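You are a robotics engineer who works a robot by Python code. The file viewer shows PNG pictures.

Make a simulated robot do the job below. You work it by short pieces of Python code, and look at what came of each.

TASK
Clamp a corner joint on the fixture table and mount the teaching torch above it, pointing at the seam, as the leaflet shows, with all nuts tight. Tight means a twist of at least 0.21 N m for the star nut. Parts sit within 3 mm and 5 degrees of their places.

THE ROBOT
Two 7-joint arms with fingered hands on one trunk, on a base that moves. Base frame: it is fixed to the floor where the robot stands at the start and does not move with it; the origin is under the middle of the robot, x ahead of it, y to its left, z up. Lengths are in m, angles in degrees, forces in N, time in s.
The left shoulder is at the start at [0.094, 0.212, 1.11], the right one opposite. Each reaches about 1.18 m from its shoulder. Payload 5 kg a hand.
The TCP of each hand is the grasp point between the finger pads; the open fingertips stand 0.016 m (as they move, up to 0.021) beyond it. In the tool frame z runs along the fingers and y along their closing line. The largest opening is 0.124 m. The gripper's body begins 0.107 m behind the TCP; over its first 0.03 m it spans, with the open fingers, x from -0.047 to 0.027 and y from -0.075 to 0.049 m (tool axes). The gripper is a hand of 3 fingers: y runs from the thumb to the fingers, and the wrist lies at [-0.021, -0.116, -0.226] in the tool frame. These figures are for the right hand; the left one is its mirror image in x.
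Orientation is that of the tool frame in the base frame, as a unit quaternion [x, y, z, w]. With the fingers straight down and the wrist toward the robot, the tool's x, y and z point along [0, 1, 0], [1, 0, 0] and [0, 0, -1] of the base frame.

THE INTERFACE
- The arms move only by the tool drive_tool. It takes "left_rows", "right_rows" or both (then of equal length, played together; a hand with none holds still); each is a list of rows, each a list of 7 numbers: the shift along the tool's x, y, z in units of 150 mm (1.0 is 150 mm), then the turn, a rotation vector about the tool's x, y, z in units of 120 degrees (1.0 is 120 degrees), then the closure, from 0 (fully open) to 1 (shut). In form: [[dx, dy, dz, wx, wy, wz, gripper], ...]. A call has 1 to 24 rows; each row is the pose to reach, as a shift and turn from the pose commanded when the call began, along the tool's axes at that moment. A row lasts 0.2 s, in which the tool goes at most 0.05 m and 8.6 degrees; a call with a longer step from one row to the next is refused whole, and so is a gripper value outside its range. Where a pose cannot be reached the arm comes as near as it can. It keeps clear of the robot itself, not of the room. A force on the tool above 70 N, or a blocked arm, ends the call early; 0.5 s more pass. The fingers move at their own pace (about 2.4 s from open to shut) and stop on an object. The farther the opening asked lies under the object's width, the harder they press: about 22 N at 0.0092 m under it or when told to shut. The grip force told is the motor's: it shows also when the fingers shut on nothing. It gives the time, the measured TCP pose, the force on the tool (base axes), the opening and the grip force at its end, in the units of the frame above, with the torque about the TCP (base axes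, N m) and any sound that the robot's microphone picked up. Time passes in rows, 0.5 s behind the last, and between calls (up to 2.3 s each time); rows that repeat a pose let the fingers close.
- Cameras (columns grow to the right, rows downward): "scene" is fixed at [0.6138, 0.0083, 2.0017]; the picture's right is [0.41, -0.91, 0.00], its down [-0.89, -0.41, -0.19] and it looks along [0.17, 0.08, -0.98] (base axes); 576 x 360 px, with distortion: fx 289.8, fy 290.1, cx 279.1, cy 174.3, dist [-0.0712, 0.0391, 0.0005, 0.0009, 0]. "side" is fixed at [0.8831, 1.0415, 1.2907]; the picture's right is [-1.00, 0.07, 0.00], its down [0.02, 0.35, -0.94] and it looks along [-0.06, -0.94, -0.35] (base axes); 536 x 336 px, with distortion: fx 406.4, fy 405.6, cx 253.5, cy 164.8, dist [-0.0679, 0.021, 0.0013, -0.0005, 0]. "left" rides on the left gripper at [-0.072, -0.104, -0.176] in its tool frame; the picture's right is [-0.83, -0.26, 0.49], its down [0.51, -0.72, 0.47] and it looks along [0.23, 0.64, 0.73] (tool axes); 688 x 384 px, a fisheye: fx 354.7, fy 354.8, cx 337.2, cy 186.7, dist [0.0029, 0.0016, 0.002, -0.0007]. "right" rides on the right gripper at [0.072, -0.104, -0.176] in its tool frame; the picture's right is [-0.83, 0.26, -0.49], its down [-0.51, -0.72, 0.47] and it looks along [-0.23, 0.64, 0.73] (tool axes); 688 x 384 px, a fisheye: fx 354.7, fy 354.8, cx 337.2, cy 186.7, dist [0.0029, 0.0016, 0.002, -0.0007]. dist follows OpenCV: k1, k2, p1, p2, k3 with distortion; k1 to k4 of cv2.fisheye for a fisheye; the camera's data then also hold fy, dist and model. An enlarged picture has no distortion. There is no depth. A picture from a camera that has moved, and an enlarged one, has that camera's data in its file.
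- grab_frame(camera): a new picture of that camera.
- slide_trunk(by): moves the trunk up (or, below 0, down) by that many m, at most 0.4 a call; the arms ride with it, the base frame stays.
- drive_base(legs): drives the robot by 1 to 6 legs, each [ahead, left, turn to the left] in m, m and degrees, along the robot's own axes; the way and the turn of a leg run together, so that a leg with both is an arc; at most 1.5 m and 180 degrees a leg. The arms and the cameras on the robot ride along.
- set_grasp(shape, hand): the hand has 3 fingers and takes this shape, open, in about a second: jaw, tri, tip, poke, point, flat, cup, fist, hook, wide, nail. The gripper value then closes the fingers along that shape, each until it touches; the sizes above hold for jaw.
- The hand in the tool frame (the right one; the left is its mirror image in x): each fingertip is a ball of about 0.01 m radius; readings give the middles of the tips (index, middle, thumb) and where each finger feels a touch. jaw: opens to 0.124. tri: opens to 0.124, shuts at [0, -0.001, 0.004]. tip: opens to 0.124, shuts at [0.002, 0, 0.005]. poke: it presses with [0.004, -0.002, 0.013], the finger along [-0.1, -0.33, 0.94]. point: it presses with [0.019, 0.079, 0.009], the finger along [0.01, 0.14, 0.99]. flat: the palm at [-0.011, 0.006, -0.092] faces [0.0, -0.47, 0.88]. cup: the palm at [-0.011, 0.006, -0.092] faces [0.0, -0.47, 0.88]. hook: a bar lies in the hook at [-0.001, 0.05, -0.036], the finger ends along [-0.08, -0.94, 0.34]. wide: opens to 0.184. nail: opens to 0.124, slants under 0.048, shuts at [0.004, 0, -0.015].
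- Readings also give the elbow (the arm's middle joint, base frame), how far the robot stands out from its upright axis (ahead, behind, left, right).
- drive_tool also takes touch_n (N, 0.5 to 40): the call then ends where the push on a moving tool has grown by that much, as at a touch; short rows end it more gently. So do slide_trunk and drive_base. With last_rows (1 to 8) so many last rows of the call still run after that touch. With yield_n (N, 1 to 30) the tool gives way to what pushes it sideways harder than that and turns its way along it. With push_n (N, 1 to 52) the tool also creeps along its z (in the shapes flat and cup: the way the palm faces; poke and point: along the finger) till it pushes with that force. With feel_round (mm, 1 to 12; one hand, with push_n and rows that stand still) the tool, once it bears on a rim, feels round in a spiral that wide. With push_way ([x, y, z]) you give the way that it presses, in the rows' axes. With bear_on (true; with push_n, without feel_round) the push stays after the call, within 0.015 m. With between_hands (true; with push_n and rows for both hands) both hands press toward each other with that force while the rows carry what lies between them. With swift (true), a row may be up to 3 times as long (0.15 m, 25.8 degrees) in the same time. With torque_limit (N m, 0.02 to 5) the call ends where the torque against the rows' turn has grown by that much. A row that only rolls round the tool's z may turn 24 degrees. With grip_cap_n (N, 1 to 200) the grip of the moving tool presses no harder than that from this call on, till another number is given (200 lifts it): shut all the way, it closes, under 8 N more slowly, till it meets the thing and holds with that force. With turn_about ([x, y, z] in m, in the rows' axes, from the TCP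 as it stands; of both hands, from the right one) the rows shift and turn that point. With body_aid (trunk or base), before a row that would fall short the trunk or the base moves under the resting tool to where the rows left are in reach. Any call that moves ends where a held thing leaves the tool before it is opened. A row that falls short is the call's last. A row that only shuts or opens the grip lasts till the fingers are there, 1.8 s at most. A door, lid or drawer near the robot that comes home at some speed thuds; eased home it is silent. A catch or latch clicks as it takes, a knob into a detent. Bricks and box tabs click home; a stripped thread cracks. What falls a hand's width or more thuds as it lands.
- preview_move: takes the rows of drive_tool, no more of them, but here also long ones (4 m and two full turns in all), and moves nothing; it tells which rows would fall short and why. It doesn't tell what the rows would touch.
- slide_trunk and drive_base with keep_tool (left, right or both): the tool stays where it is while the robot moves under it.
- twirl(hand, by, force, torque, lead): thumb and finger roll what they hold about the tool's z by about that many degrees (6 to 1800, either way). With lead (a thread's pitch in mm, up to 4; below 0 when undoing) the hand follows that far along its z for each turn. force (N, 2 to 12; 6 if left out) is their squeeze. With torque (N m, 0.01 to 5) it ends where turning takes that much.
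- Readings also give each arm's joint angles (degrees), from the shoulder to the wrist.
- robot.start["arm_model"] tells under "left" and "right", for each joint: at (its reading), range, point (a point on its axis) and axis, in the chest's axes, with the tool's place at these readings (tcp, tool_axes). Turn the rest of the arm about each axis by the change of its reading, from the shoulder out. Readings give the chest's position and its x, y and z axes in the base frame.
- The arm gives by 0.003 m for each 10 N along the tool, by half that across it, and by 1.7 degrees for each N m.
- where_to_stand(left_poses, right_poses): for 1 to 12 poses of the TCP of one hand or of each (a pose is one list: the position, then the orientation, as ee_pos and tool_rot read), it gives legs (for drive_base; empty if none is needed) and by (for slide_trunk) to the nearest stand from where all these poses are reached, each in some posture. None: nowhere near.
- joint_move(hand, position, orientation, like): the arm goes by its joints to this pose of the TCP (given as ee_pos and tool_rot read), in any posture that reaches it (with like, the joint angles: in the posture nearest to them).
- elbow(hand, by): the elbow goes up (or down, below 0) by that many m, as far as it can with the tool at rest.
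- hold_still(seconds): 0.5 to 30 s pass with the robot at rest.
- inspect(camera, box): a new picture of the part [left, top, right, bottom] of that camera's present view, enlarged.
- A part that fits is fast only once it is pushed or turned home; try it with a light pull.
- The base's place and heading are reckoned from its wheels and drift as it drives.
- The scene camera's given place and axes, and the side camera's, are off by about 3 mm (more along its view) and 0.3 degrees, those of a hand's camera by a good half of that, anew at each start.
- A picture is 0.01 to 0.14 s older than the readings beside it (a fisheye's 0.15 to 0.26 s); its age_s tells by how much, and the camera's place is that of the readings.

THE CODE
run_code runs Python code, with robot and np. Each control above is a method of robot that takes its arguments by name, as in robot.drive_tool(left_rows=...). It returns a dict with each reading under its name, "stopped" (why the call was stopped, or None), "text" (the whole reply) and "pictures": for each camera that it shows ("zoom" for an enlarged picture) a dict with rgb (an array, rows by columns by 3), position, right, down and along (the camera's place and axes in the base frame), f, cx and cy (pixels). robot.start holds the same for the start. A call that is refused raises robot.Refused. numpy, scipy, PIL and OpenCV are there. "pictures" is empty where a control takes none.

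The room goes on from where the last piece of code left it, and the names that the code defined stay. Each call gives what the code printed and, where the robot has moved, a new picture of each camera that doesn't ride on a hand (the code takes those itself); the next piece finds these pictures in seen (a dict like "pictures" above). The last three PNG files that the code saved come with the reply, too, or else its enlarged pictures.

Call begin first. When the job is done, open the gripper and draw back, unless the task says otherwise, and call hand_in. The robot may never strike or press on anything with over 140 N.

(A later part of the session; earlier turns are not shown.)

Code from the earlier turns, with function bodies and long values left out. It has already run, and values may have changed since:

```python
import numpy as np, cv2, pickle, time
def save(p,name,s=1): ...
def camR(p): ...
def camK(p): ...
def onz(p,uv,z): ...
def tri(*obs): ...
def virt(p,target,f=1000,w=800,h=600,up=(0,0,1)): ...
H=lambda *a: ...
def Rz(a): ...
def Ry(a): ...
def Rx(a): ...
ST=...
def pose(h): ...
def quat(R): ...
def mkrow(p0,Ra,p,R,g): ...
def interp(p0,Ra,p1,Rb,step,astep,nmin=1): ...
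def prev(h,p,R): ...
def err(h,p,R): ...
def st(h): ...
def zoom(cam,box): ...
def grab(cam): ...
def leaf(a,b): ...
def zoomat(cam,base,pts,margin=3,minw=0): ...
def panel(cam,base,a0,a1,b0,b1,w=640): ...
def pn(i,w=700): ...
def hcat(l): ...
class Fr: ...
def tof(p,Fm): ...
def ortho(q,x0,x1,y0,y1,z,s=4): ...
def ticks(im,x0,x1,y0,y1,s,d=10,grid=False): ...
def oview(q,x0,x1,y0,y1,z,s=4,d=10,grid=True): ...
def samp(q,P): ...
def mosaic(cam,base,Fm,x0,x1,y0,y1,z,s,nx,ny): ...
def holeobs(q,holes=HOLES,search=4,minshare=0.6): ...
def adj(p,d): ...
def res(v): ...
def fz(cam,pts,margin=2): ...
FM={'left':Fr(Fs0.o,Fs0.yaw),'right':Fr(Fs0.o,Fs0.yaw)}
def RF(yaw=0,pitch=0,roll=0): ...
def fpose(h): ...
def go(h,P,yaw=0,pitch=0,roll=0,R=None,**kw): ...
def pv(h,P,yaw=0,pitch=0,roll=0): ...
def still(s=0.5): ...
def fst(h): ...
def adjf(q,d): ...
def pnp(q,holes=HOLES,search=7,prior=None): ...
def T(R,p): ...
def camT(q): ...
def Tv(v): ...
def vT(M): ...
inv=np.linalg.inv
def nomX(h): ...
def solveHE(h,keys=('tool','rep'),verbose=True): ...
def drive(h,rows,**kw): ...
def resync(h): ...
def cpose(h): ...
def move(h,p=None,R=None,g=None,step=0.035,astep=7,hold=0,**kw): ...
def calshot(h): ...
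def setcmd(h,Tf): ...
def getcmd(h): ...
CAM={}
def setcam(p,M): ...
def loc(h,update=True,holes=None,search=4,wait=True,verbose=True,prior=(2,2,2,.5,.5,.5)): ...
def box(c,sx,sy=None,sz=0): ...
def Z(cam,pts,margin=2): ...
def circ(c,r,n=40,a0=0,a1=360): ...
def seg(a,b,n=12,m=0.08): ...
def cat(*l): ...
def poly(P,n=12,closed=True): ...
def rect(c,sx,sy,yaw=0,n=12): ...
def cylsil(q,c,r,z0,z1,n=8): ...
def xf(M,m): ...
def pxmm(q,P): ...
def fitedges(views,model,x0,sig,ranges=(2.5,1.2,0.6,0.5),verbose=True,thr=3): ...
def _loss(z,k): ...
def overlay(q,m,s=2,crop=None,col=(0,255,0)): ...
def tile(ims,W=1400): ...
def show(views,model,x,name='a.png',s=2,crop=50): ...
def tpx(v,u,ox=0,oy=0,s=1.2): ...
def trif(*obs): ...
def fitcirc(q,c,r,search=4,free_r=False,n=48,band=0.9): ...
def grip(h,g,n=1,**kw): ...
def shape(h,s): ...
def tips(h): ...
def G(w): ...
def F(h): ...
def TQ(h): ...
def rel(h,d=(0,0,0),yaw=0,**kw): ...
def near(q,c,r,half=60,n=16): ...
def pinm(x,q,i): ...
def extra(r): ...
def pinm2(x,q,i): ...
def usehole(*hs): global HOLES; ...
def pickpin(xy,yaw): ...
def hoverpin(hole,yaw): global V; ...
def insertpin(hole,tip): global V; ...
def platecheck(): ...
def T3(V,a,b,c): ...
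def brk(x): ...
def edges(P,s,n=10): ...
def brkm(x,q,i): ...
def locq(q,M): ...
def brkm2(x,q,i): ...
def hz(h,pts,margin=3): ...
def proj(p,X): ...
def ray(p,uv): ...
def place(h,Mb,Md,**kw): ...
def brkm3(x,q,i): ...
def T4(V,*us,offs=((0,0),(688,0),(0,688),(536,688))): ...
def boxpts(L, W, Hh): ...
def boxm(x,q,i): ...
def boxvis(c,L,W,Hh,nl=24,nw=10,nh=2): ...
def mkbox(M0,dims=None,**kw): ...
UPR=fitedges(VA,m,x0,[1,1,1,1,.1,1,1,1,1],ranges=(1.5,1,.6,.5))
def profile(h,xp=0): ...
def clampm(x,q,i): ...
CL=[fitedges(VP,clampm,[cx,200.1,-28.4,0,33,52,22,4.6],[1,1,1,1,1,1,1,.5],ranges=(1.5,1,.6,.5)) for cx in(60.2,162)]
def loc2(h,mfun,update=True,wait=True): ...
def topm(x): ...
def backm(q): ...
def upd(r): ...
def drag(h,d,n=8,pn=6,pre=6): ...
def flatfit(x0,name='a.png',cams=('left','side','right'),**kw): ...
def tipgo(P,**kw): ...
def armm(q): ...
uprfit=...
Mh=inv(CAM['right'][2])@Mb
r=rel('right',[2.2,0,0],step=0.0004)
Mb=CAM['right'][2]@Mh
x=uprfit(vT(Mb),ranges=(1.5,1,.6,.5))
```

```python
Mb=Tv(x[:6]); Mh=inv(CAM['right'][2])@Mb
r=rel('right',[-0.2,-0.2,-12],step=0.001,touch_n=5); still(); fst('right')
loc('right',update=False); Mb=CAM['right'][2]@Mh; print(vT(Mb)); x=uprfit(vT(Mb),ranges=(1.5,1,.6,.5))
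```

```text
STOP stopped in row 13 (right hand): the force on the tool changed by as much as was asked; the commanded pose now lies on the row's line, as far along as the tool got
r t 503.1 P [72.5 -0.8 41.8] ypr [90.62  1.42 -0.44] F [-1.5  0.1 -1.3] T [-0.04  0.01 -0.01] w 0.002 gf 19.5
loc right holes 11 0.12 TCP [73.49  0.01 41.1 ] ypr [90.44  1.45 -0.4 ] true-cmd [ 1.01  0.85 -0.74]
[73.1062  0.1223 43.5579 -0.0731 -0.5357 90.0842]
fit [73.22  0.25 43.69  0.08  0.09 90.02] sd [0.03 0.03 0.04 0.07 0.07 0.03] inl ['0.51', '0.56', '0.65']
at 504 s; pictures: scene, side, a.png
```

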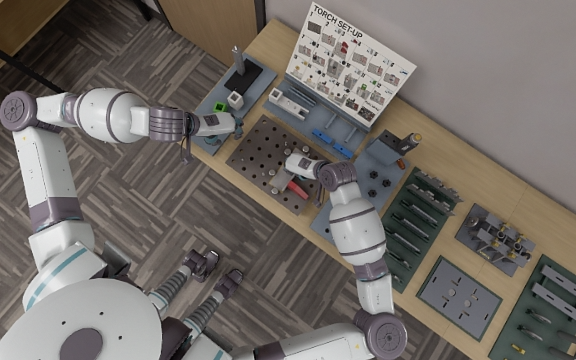

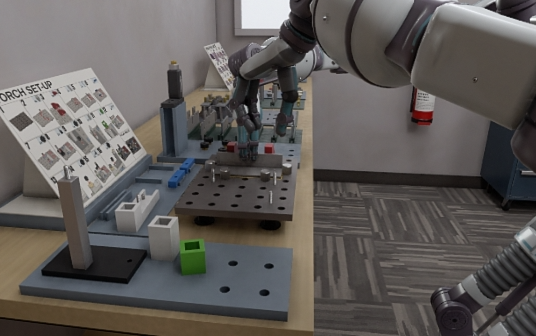

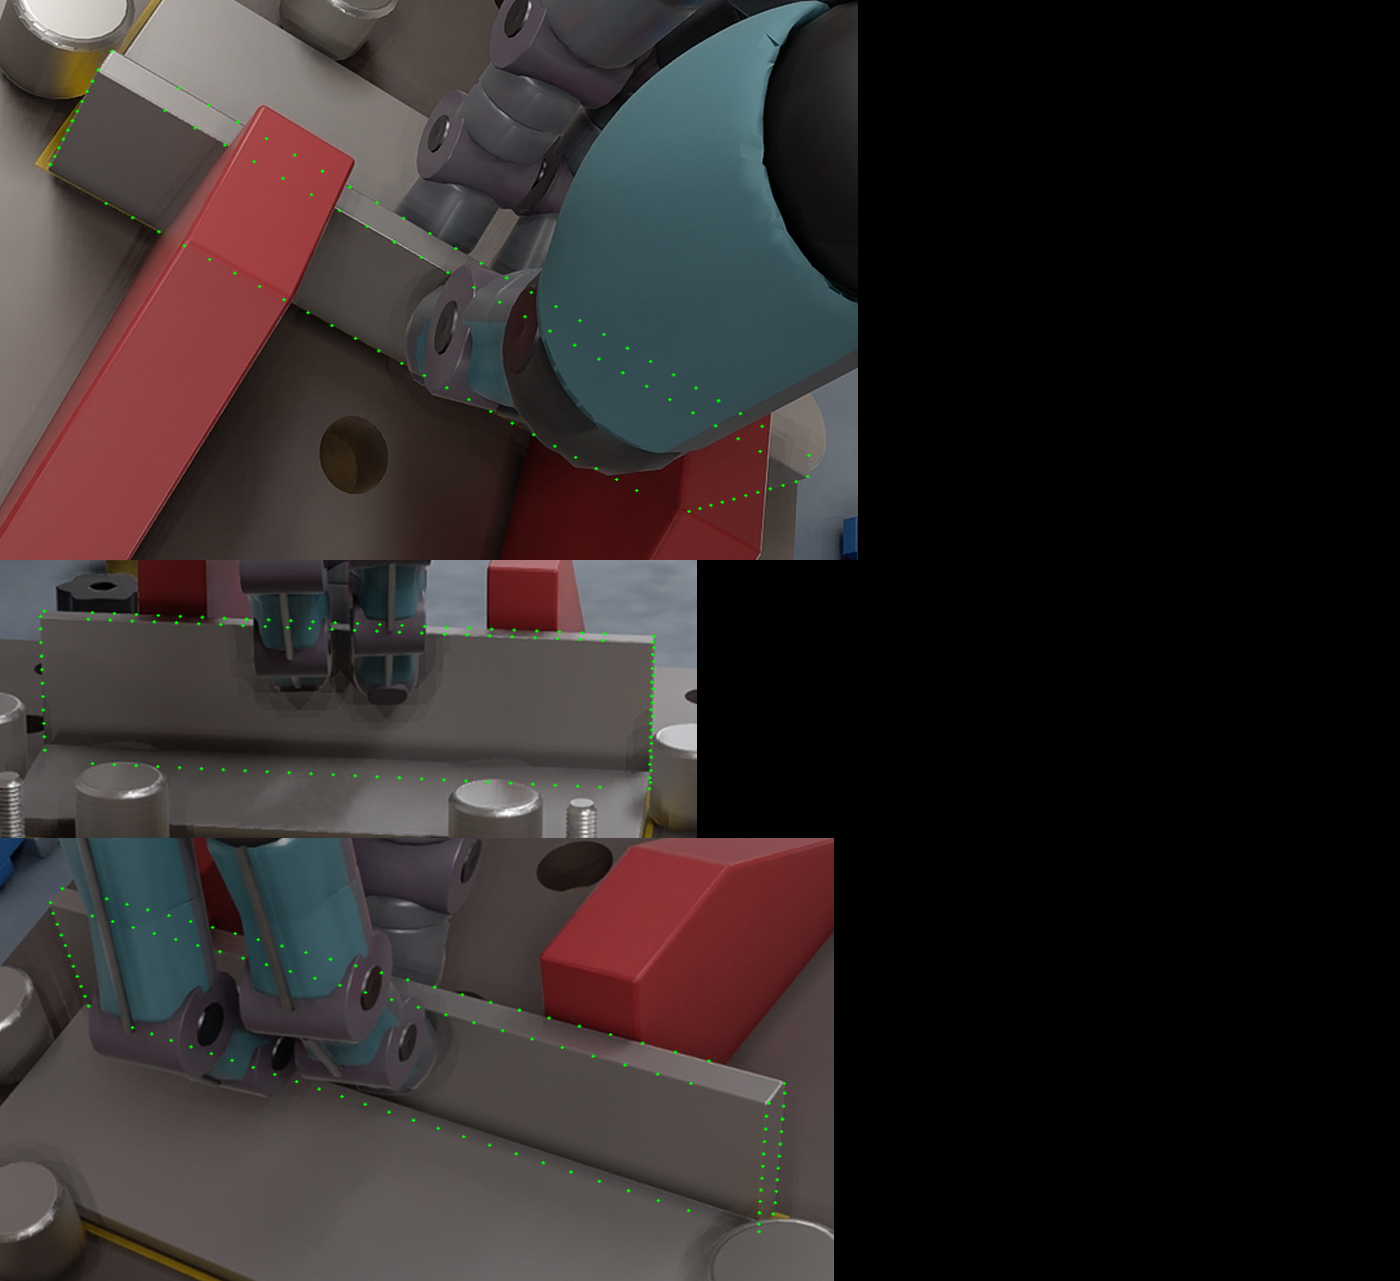

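```python
r=drive('right',[[0,0,0,0,0,0,G(w)] for w in (2,4,6,8,10,14,18,22)]); still(); fst('right'); print(ST.get('right_touch'))
loc('right'); rel('right',[0,0,30],step=0.005); rel('right',[0,0,70],step=0.015); loc('right')
x=uprfit([73.1,0.2,43.7,0,0,90],ranges=(1.5,1,.6,.5)); UPRF=x
```

```text
r t 506.7 P [72.5 -0.8 41.8] ypr [90.63  1.43 -0.56] F [-0.2 -0.5 -0.5] T [-0.02 -0.    0.  ] w 0.0226 gf 0.0
None
loc right holes 12 0.12 TCP [73.5   0.1  41.09] ypr [90.45  1.41 -0.39] true-cmd [ 1.02  0.94 -0.76]
loc right holes 15 0.12 TCP [ 74.42   0.69 140.32] ypr [90.46  1.4  -0.45] true-cmd [ 0.93  0.6  -0.77]
fit [73.13  0.42 43.57 -0.01  0.12 90.  ] sd [0.03 0.03 0.03 0.06 0.07 0.03] inl ['0.65', '0.66', '0.80']
at 511 s; pictures: scene, side, a.png
```

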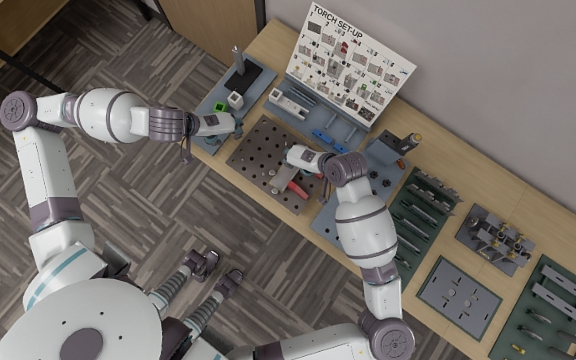

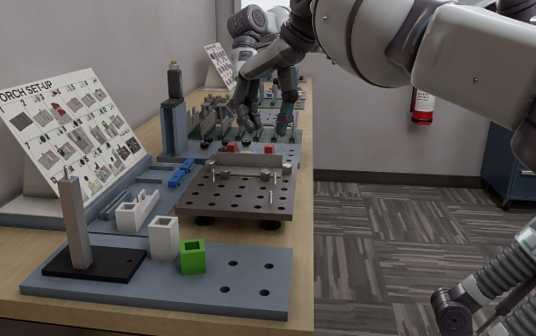

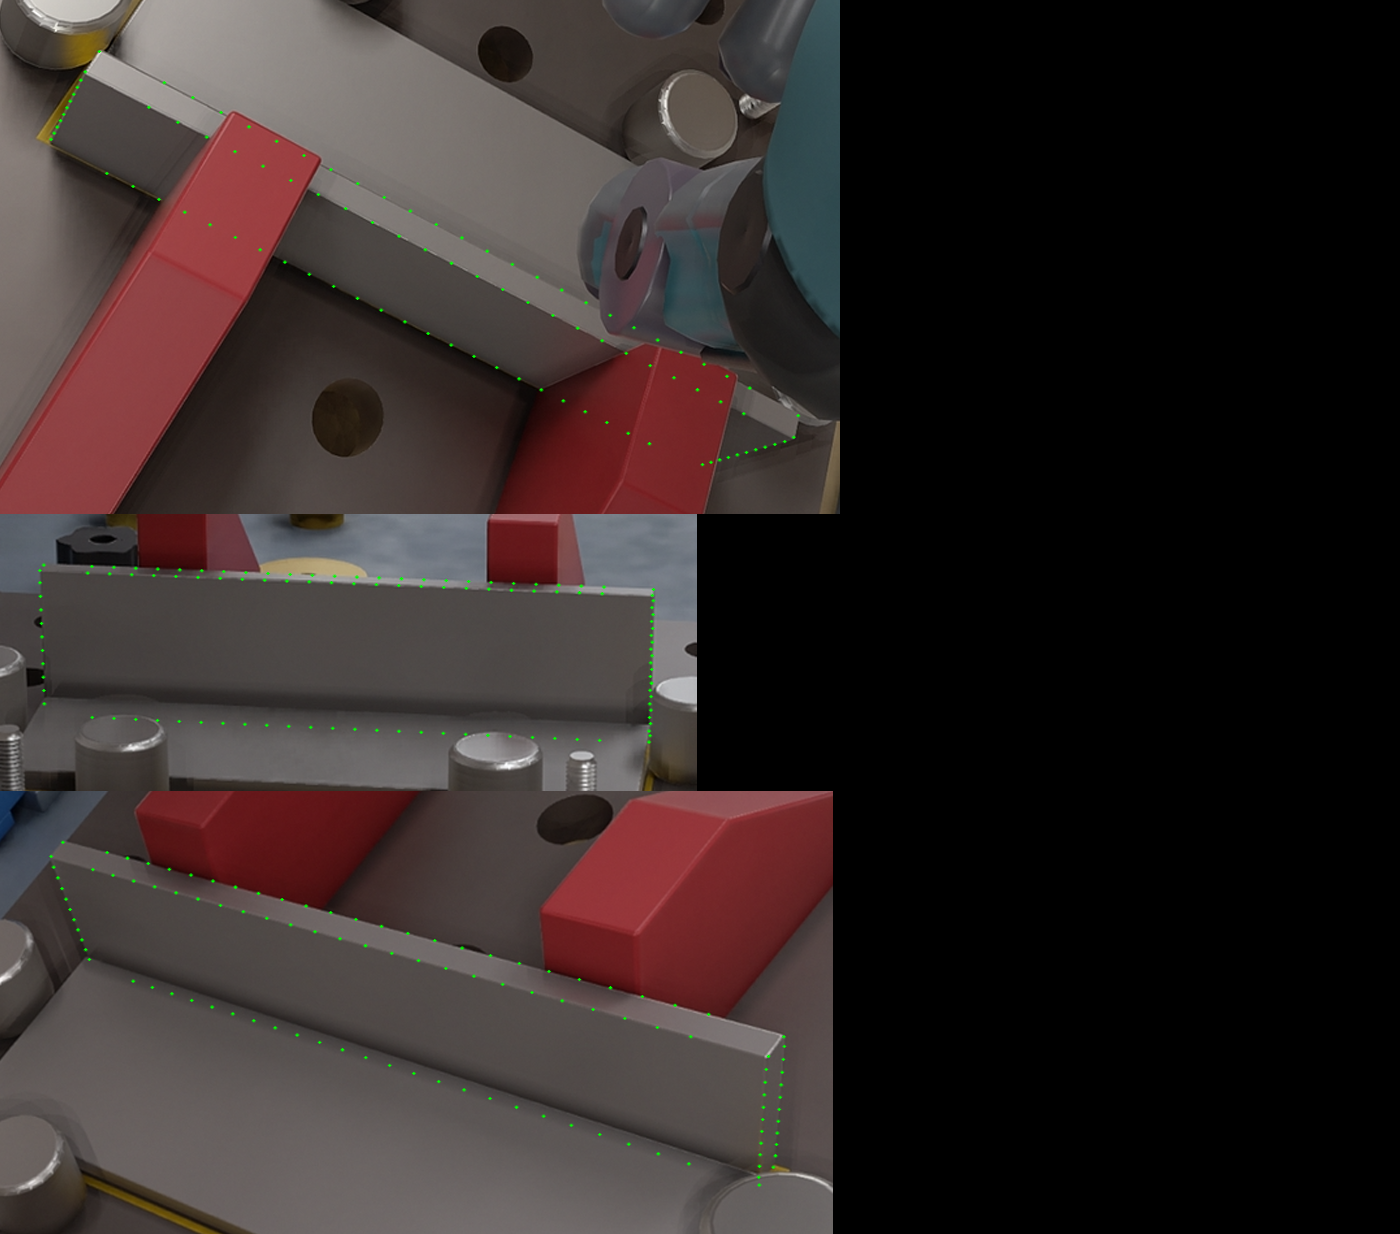

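```python
go('right',[170,-10,170],15); loc('right'); go('left',[-150,-20,150],-5); loc('left')
def studm(x,q,i): return cat(circ(x[:3],x[3],16),cylsil(q,x,x[4],x[2]-20,x[2]-3,8))
STUD={}
for k,c in(('far',[-25,75,35]),('near',[-25,-75,35]),('post',[-125,-75,28])):
    V=[Z(cc,box(np.array(c)-[0,0,12],10,10,18)) for cc in('right','left','side')]
    STUD[k]=fitedges(V,studm,[*c,2.9,4],[1,1,2,.3,.2],ranges=(2,1.2,.8,.5)); show(V,studm,STUD[k],k+'.png',s=1.2,crop=60)
B=box([120,200,-32],100,20,10); V=[Z(cc,B) for cc in('right','left','side')]
CL=[fitedges(V,clampm,c,[1,1,.3,2,.01,.01,.01,.01],ranges=(1.5,1,.6,.5)) for c in CL]
```

```text
loc right holes 22 0.09 TCP [170.29  -9.71 169.79] ypr [15.16  0.17  0.18] true-cmd [ 0.29  0.29 -0.21]
loc left holes 19 0.07 TCP [-149.54  -21.42  151.49] ypr [-5.07  0.23 -0.15] true-cmd [ 0.46 -1.42  1.49]
fit [-24.89  75.96  31.66   2.96   3.97] sd [0.02 0.04 0.07 0.03 0.02] inl ['1.00', '0.75', '0.25']
fit [-24.62 -74.49  32.28   2.95   3.97] sd [0.03 0.02 0.05 0.02 0.02] inl ['1.00', '0.78', '0.50']
fit [-125.01  -74.36   26.27    3.38    3.94] sd [0.05 0.02 0.06 0.03 0.02] inl ['0.81', '0.31', '0.50']
fit [ 58.94 200.05 -28.53   0.42  32.93  52.1   22.02   4.56] sd [0.04 0.06 0.04 0.12 0.01 0.01 0.01 0.01] inl ['0.70', '0.82', '0.80']
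fit [161.92 199.97 -28.31  -0.08  33.08  51.8   22.05   4.54] sd [0.06 0.06 0.05 0.12 0.01 0.01 0.01 0.01] inl ['0.20', '0.98', '1.00']
at 516 s; pictures: scene, side, far.png, near.png, post.png
```

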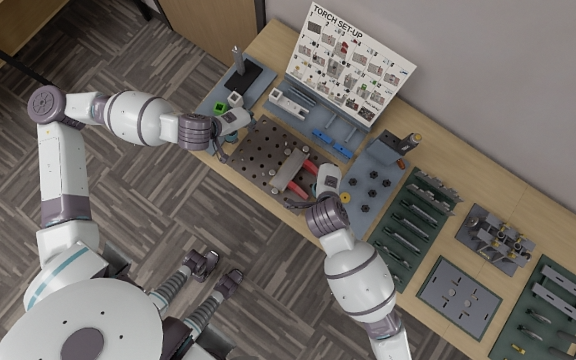

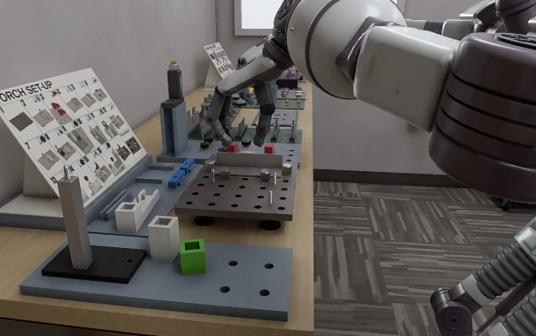

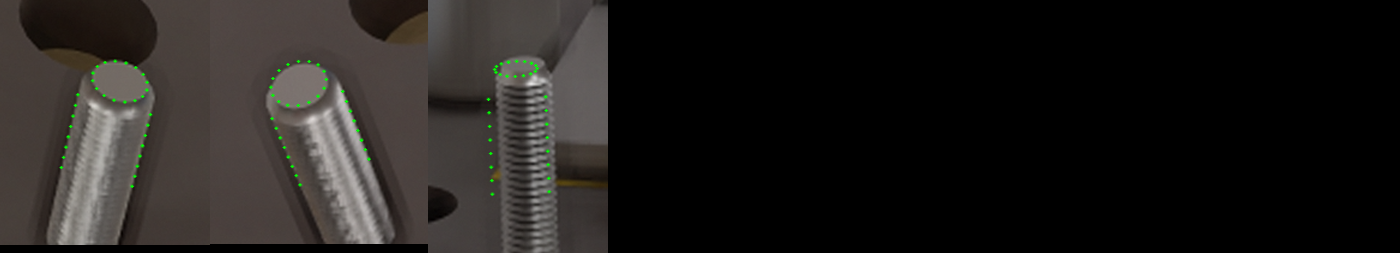

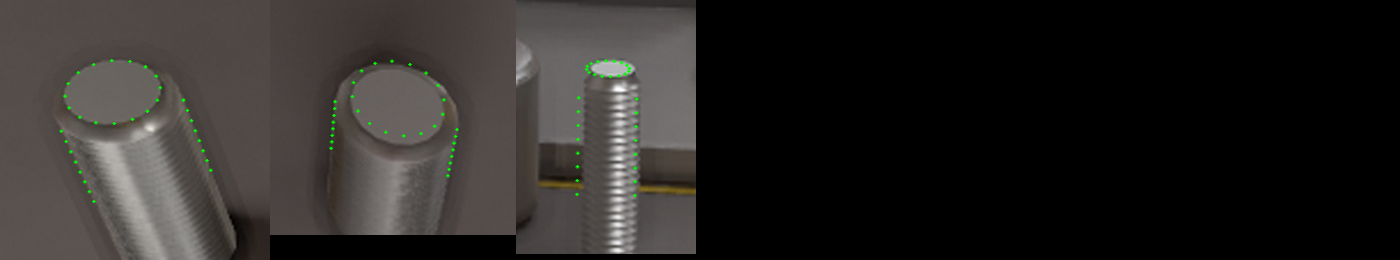

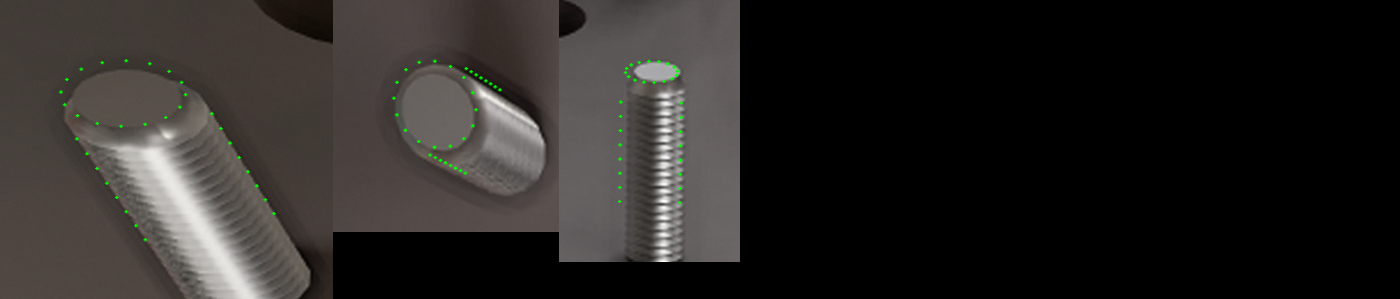

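```python
platecheck()
STUD={'far':np.array([-25,75,32.5]),'near':np.array([-25,-75,32.5]),'post':np.array([-125,-75,26.3])}
go('right',[330,-40,200],10)
def clampall(q): return cat(*[clampm(c,q,0) for c in CL])
def pickclamp(c):
    h='left'; P=np.array([c[0]-14.5,c[1],0])
    go(h,[P[0]-20,150,120],0,g=G(32)); loc(h); go(h,P+[0,0,15],0,step=0.02); q,m0=loc2(h,clampall); save(overlay(q,m0,2),'b.png')
    r=go(h,P+[0,0,-10],c[3],step=0.008); r=go(h,P+[0,0,-27.7],c[3],step=0.002,touch_n=2.5); fst(h)
    if r['stopped'] and getcmd(h)[2,3]>-25: return None
    grip(h,1,4,grip_cap_n=18); still(); fst(h); print(ST.get('left_touch'))
    Mh=inv(getcmd(h))@T(Rz(c[3]),c[:3])
    rel(h,[0,0,12],step=0.003); still(); fst(h); rel(h,[0,0,110],step=0.015); return Mh
Mh=pickclamp(CL[0])
```

```text
plate shift 21 [ 0.08 -0.03] deg -0.011
loc left holes 3 0.02 TCP [ 24.44 150.   120.  ] ypr [-0.  0. -0.] true-cmd [-0.  0. -0.]
loc2 left TCP [ 44.15 200.71  11.97] ypr [ 0.   -0.06  0.18] true-cmd [-0.29  0.66 -3.03]
l t 525.2 P [ 44.  200.6 -26.9] ypr [ 0.51 -0.18  0.15] F [-0.5  0.1  0.6] T [ 0.01 -0.01  0.02] w 0.0317 gf 0.1
l t 527.5 P [ 43.8 201.  -27.2] ypr [ 0.51 -0.09  0.07] F [0.5 1.  0.2] T [ 0.06 -0.04  0.  ] w 0.0161 gf 18.0
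[[-0.0117, 0.0117, 0.0065], [0.0134, 0.0117, 0.0049], [0.0001, -0.0111, 0.0029]]
l t 529.4 P [ 44.5 200.5 -15.6] ypr [ 0.51 -0.27  0.22] F [-0.3 -0.9 -1.5] T [0.02 0.02 0.01] w 0.016 gf 17.5
at 531 s; pictures: scene, side, b.png
```

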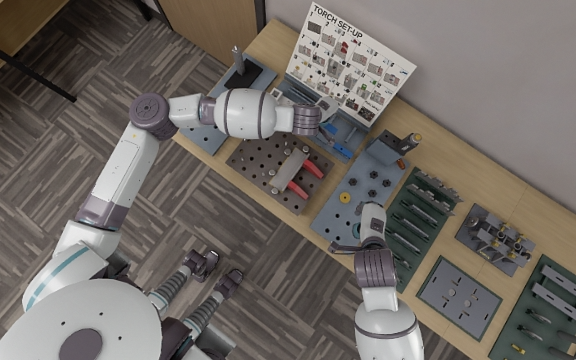

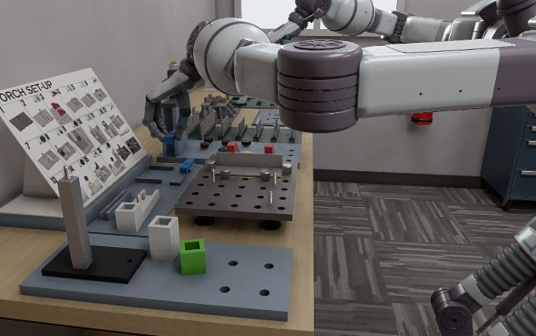

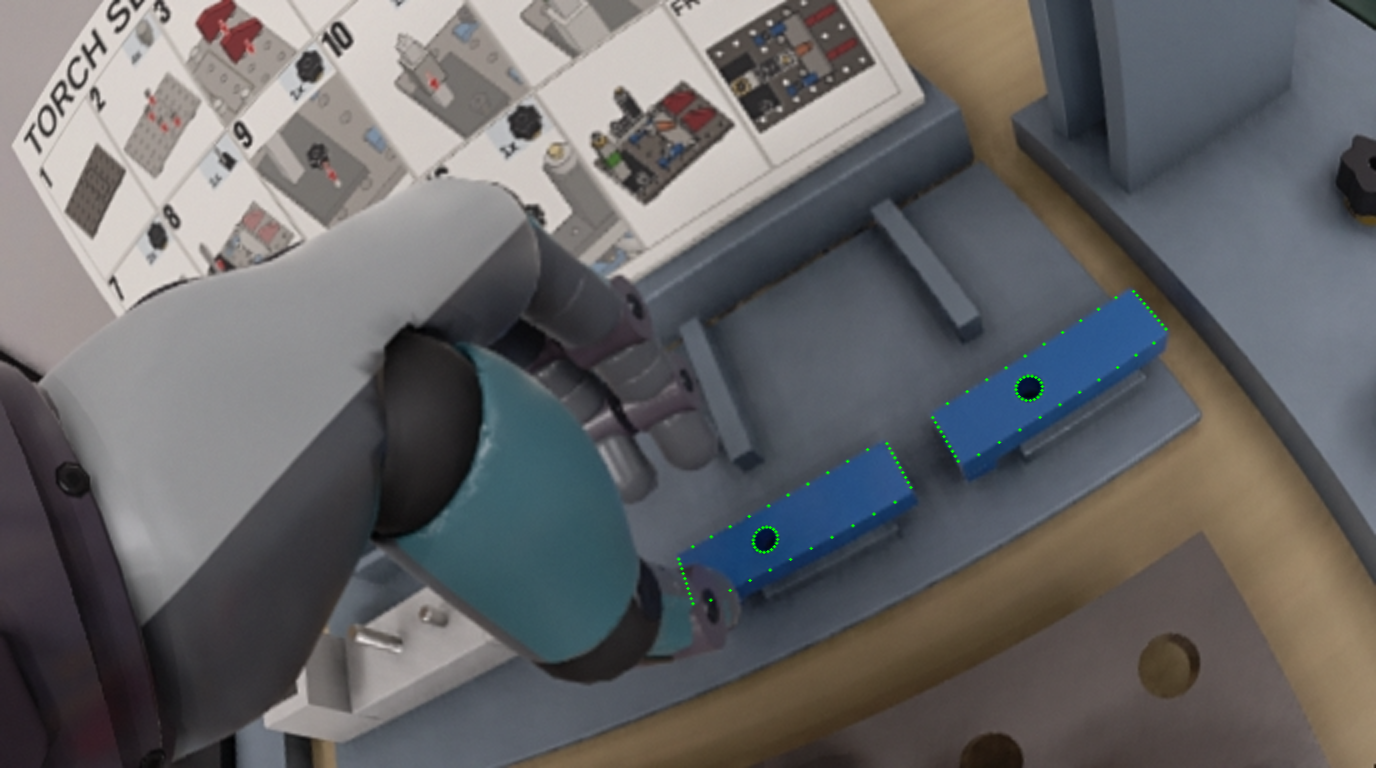

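```python
def clamp3(x,q,i):
    M=Tv(x[:6]); c=locq(q,M)['position']; a,b,w=-33,52,11
    m=[circ([0,0,0],4.55,28),poly([[a,-w,0],[b,-w,0],[b,w,0],[a,w,0]],12),seg([-20,-w,-12],[b,-w,-12],12)]
    if i<2: m+=[seg([b,-w,-12],[b,w,-12],6),seg([b,w,0],[b,w,-12],3),seg([b,-w,0],[b,-w,-12],3)]
    else: m+=[seg([a,-w,-18],[a,w,-18],6),seg([a,w,0],[a,w,-18],4),seg([a,-w,0],[a,-w,-18],4)]
    return xf(M,cat(*m))
def partfit(model,Mb,B,cams,name='a.png',ranges=(2.5,1.5,1,.6,.5),sig=(1.5,1.5,1.5,2,2,2),s=1.3):
    global V
    Bw=np.array(B)@Mb[:3,:3].T+Mb[:3,3]; V=[Z(c,Bw) for c in cams]
    x=fitedges(V,model,vT(Mb),sig,ranges=ranges); show(V,model,x,name,s=s); return Tv(x)
def hoverclamp(s):
    global Mh
    h='left'; go(h,[-40,s[1],105],0,step=0.02); loc(h); go('right',[170,-20,170],15); loc('right')
    place(h,getcmd(h)@Mh,Tv([s[0],s[1],52,0,0,0]),step=0.008); loc(h)
    Mb=partfit(clamp3,CAM[h][2]@Mh,box([10,0,-8],48,16,14),('left','right','side')); Mh=inv(CAM[h][2])@Mb; return Mb
Mb=hoverclamp(STUD['far'])
```

```text
loc left holes 10 0.11 TCP [-40.27  74.8  105.62] ypr [ 0.07 -0.13 -0.1 ] true-cmd [-0.27 -0.2   0.62]
loc right holes 22 0.06 TCP [168.83 -19.94 170.22] ypr [14.77 -0.54 -0.08] true-cmd [-1.17  0.06  0.22]
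loc left holes 8 0.05 TCP [-39.82  75.57  53.28] ypr [ 0.07 -0.2  -0.07] true-cmd [-0.32  0.47  0.44]
fit [-25.63  75.38  51.75  -0.84   2.77  -0.61] sd [0.03 0.03 0.03 0.17 0.06 0.06] inl ['0.81', '0.80', '0.75']
at 538 s; pictures: scene, side, a.png
```

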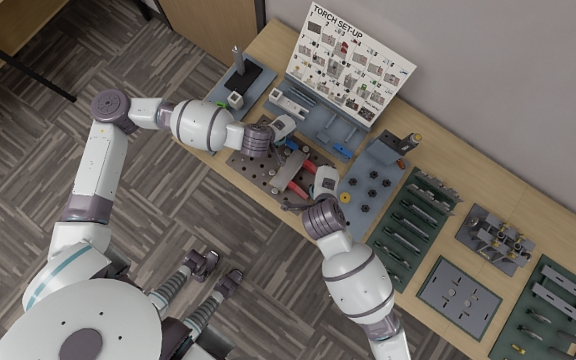

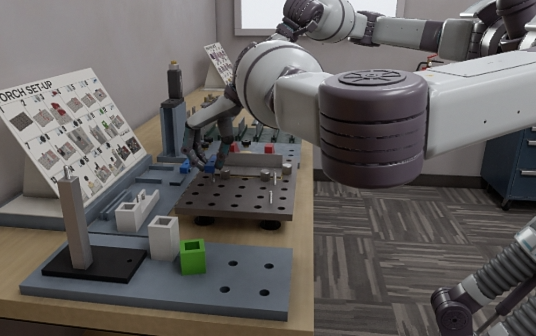

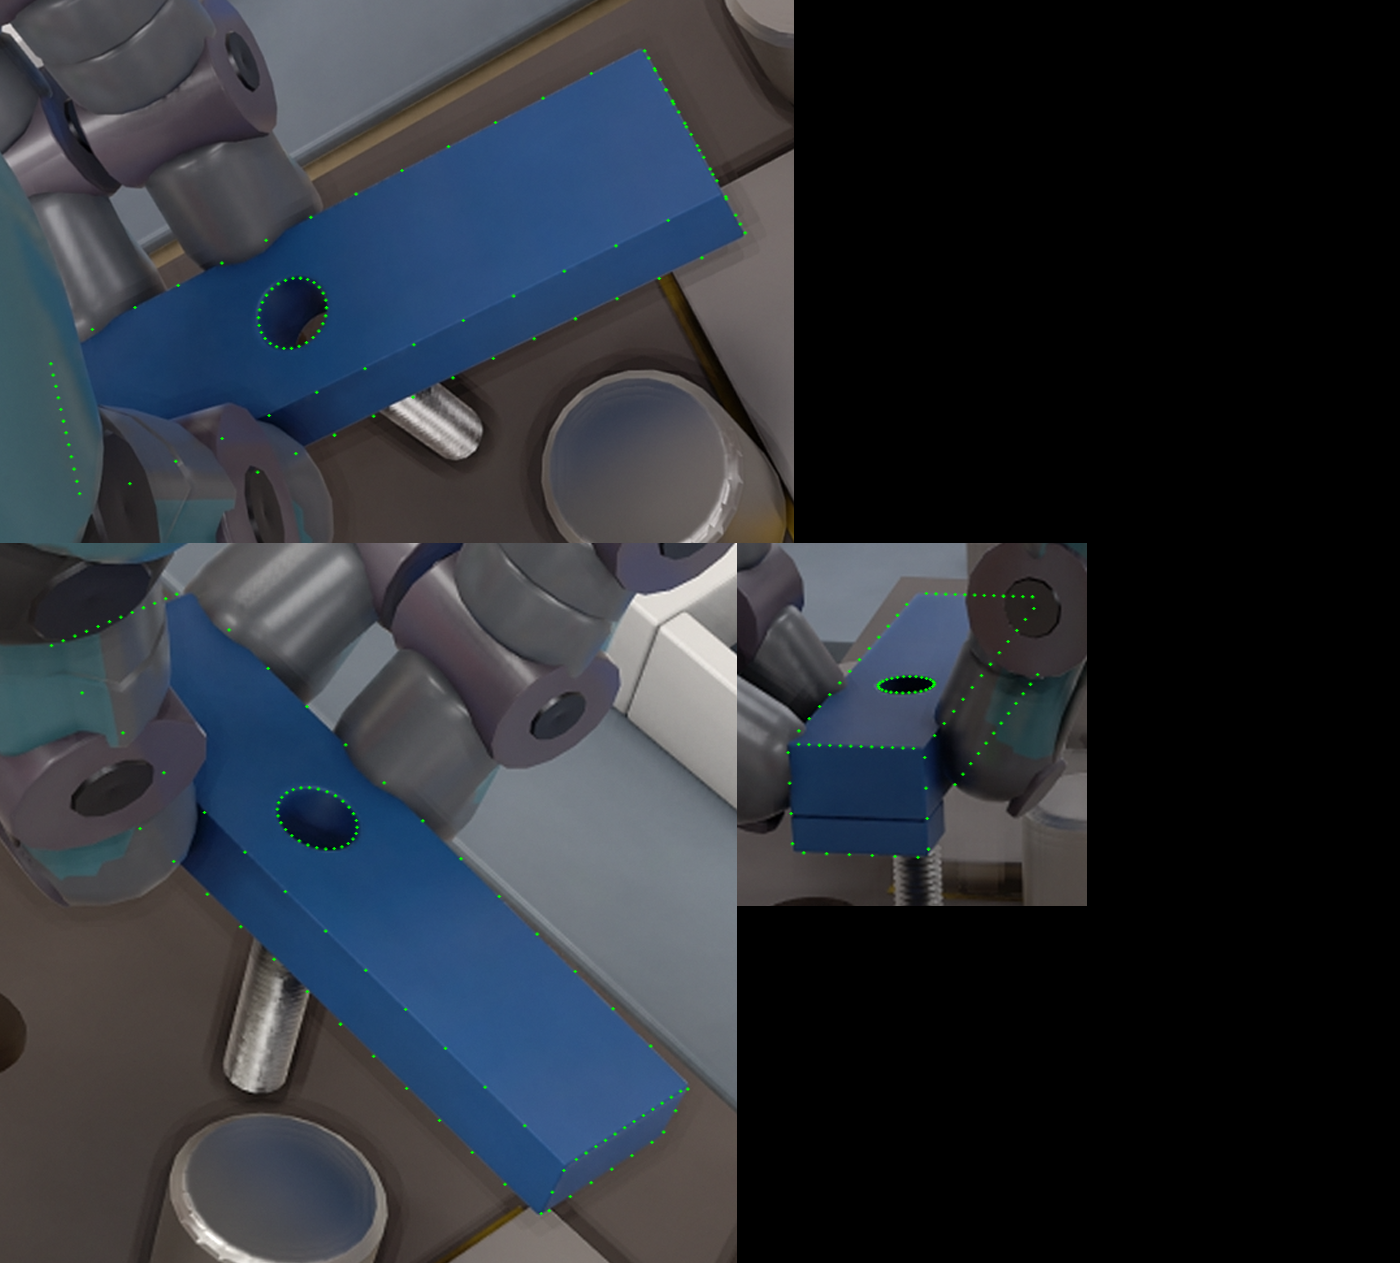

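```python
def seatclamp(s,Mb):
    global Mh
    h='left'; place(h,Mb,Tv([s[0],s[1],48,0,0,0]),step=0.002,astep=0.7); loc(h)
    Mb=partfit(clamp3,CAM[h][2]@Mh,box([10,0,-8],48,16,14),('left','right','side'),ranges=(1.5,1,.6,.5)); Mh=inv(CAM[h][2])@Mb
    place(h,Mb,Tv([s[0],s[1],46.5,0,0,0]),step=0.001,astep=0.5)
    r=rel(h,[0,0,-30.5],step=0.0015,touch_n=3); still(); fst(h); print(ST.get('left_touch'))
    loc(h,update=False); print(vT(CAM[h][2]@Mh))
    return partfit(clamp3,CAM[h][2]@Mh,box([10,0,-8],48,16,14),('left','right','side'),ranges=(1.5,1,.6,.5))
Mb=seatclamp(STUD['far'],Mb)
```

```text
loc left holes 8 0.04 TCP [-39.28  75.14  48.3 ] ypr [ 0.63  1.15 -2.61] true-cmd [-0.04  0.12 -0.54]
fit [-25.03  75.22  47.27   0.45   0.53   0.71] sd [0.03 0.03 0.03 0.18 0.05 0.07] inl ['0.80', '0.81', '0.78']
STOP stopped in row 21 (left hand): the force on the tool changed by as much as was asked; the commanded pose now lies on the row's line, as far along as the tool got
l t 546.1 P [-39.4  75.2  18.3] ypr [-0.13  0.38 -2.97] F [-0.6  0.4  0.9] T [ 0.01  0.04 -0.01] w 0.0162 gf 17.3
[[-0.0103, 0.0104, 0.0044], [0.012, 0.0111, 0.0043], [0.0012, -0.0126, 0.0038]]
loc left holes 7 0.07 TCP [-38.93  74.96  18.49] ypr [ 0.14  0.42 -2.96] true-cmd [ 0.44 -0.25  0.13]
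[-24.6657  74.9021  17.5404  -0.272    0.1781   0.2119]
fit [-24.48  74.63  17.94  -0.58  -0.02  -0.42] sd [0.02 0.04 0.04 0.19 0.07 0.07] inl ['0.68', '0.65', '0.70']
at 547 s; pictures: scene, side, a.png
```

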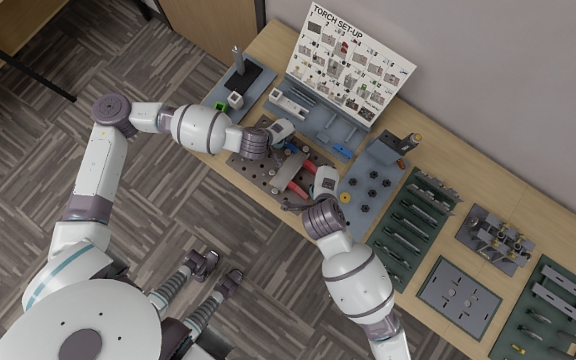

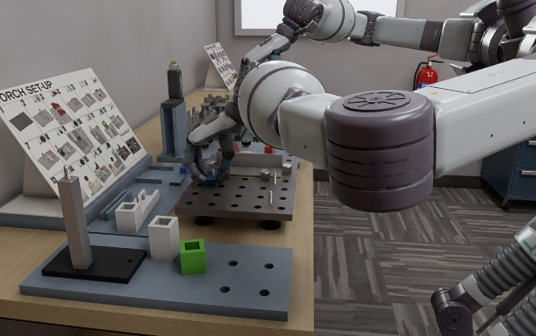

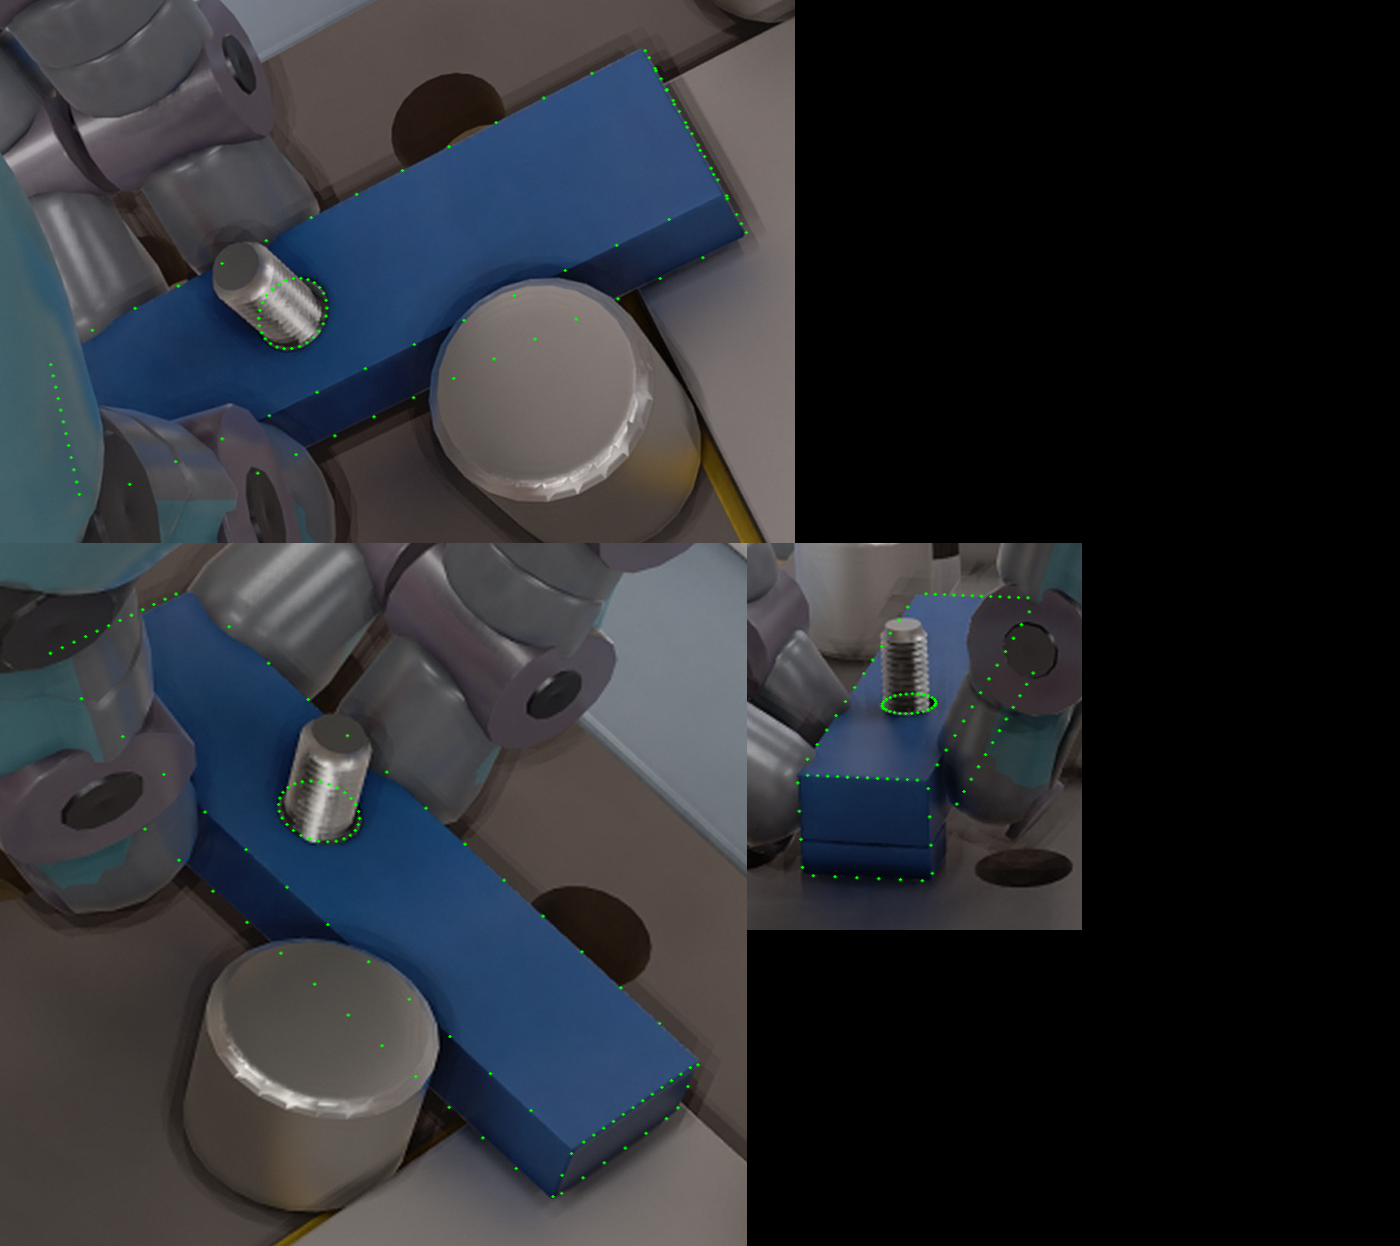

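```python
drive('left',[[0,0,0,0,0,0,G(w)] for w in (18,22,26,30,34)]); loc('left'); rel('left',[0,0,30],step=0.006); rel('left',[0,0,70],step=0.02); usehole((0,100))
go('right',[360,-60,200],10)
CL=CL[1:]
def rails(q): return cat(*[cat(seg([xx,239,-36],[xx,315,-36],10)) for xx in(55,65,155,165)])
def clampall(q): return cat(clampm(CL[0],q,0),rails(q),seg([235,170,-36],[235,315,-36],14))
Mh=pickclamp(CL[0])
if Mh is not None:
    go('left',[60,150,125],0); Mb=hoverclamp(STUD['near'])
```

```text
loc left holes 5 0.03 TCP [-39.    74.99  18.39] ypr [ 0.14  0.44 -3.03] true-cmd [ 0.37 -0.23  0.03]
loc left holes 2 9 TCP [127.42 150.   120.  ] ypr [-0.  0. -0.] true-cmd [ 0. -0. -0.]
loc2 left TCP [147.82 198.61  16.15] ypr [-0.23 -0.05 -0.05] true-cmd [ 0.4  -1.36  1.15]
l t 561.5 P [148.5 200.1 -29.5] ypr [-0.46  0.07  0.09] F [-1.5 -0.6 -0.6] T [-0.01  0.02  0.01] w 0.0315 gf 0.1
l t 563.3 P [147.9 200.3 -29.1] ypr [-0.46  0.16  0.02] F [0.2 1.4 1.1] T [ 0.03 -0.05 -0.03] w 0.0178 gf 18.0
[[-0.0121, 0.0121, 0.006], [0.0118, 0.0109, 0.0059], [0.0006, -0.0116, 0.0037]]
l t 565.1 P [148.4 199.6 -16.7] ypr [-0.46  0.07  0.09] F [-0.1  0.6 -1.8] T [ 0.    0.04 -0.01] w 0.018 gf 18.0
loc left holes 8 0.07 TCP [-42.01 -74.95 104.23] ypr [-0.22 -0.12 -0.07] true-cmd [-2.01  0.05 -0.77]
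loc right holes 15 0.08 TCP [169.38 -19.53 169.32] ypr [14.81 -0.14  0.1 ] true-cmd [-0.62  0.47 -0.68]
loc left holes 8 0.06 TCP [-37.83 -74.7   52.12] ypr [ 0.27  0.11 -0.26] true-cmd [ 1.67  0.32 -0.49]
fit [-23.63 -75.03  51.83   0.22   3.69   0.07] sd [0.02 0.03 0.02 0.18 0.04 0.05] inl ['0.80', '0.59', '0.81']
at 578 s; pictures: scene, side, b.png, a.png
```

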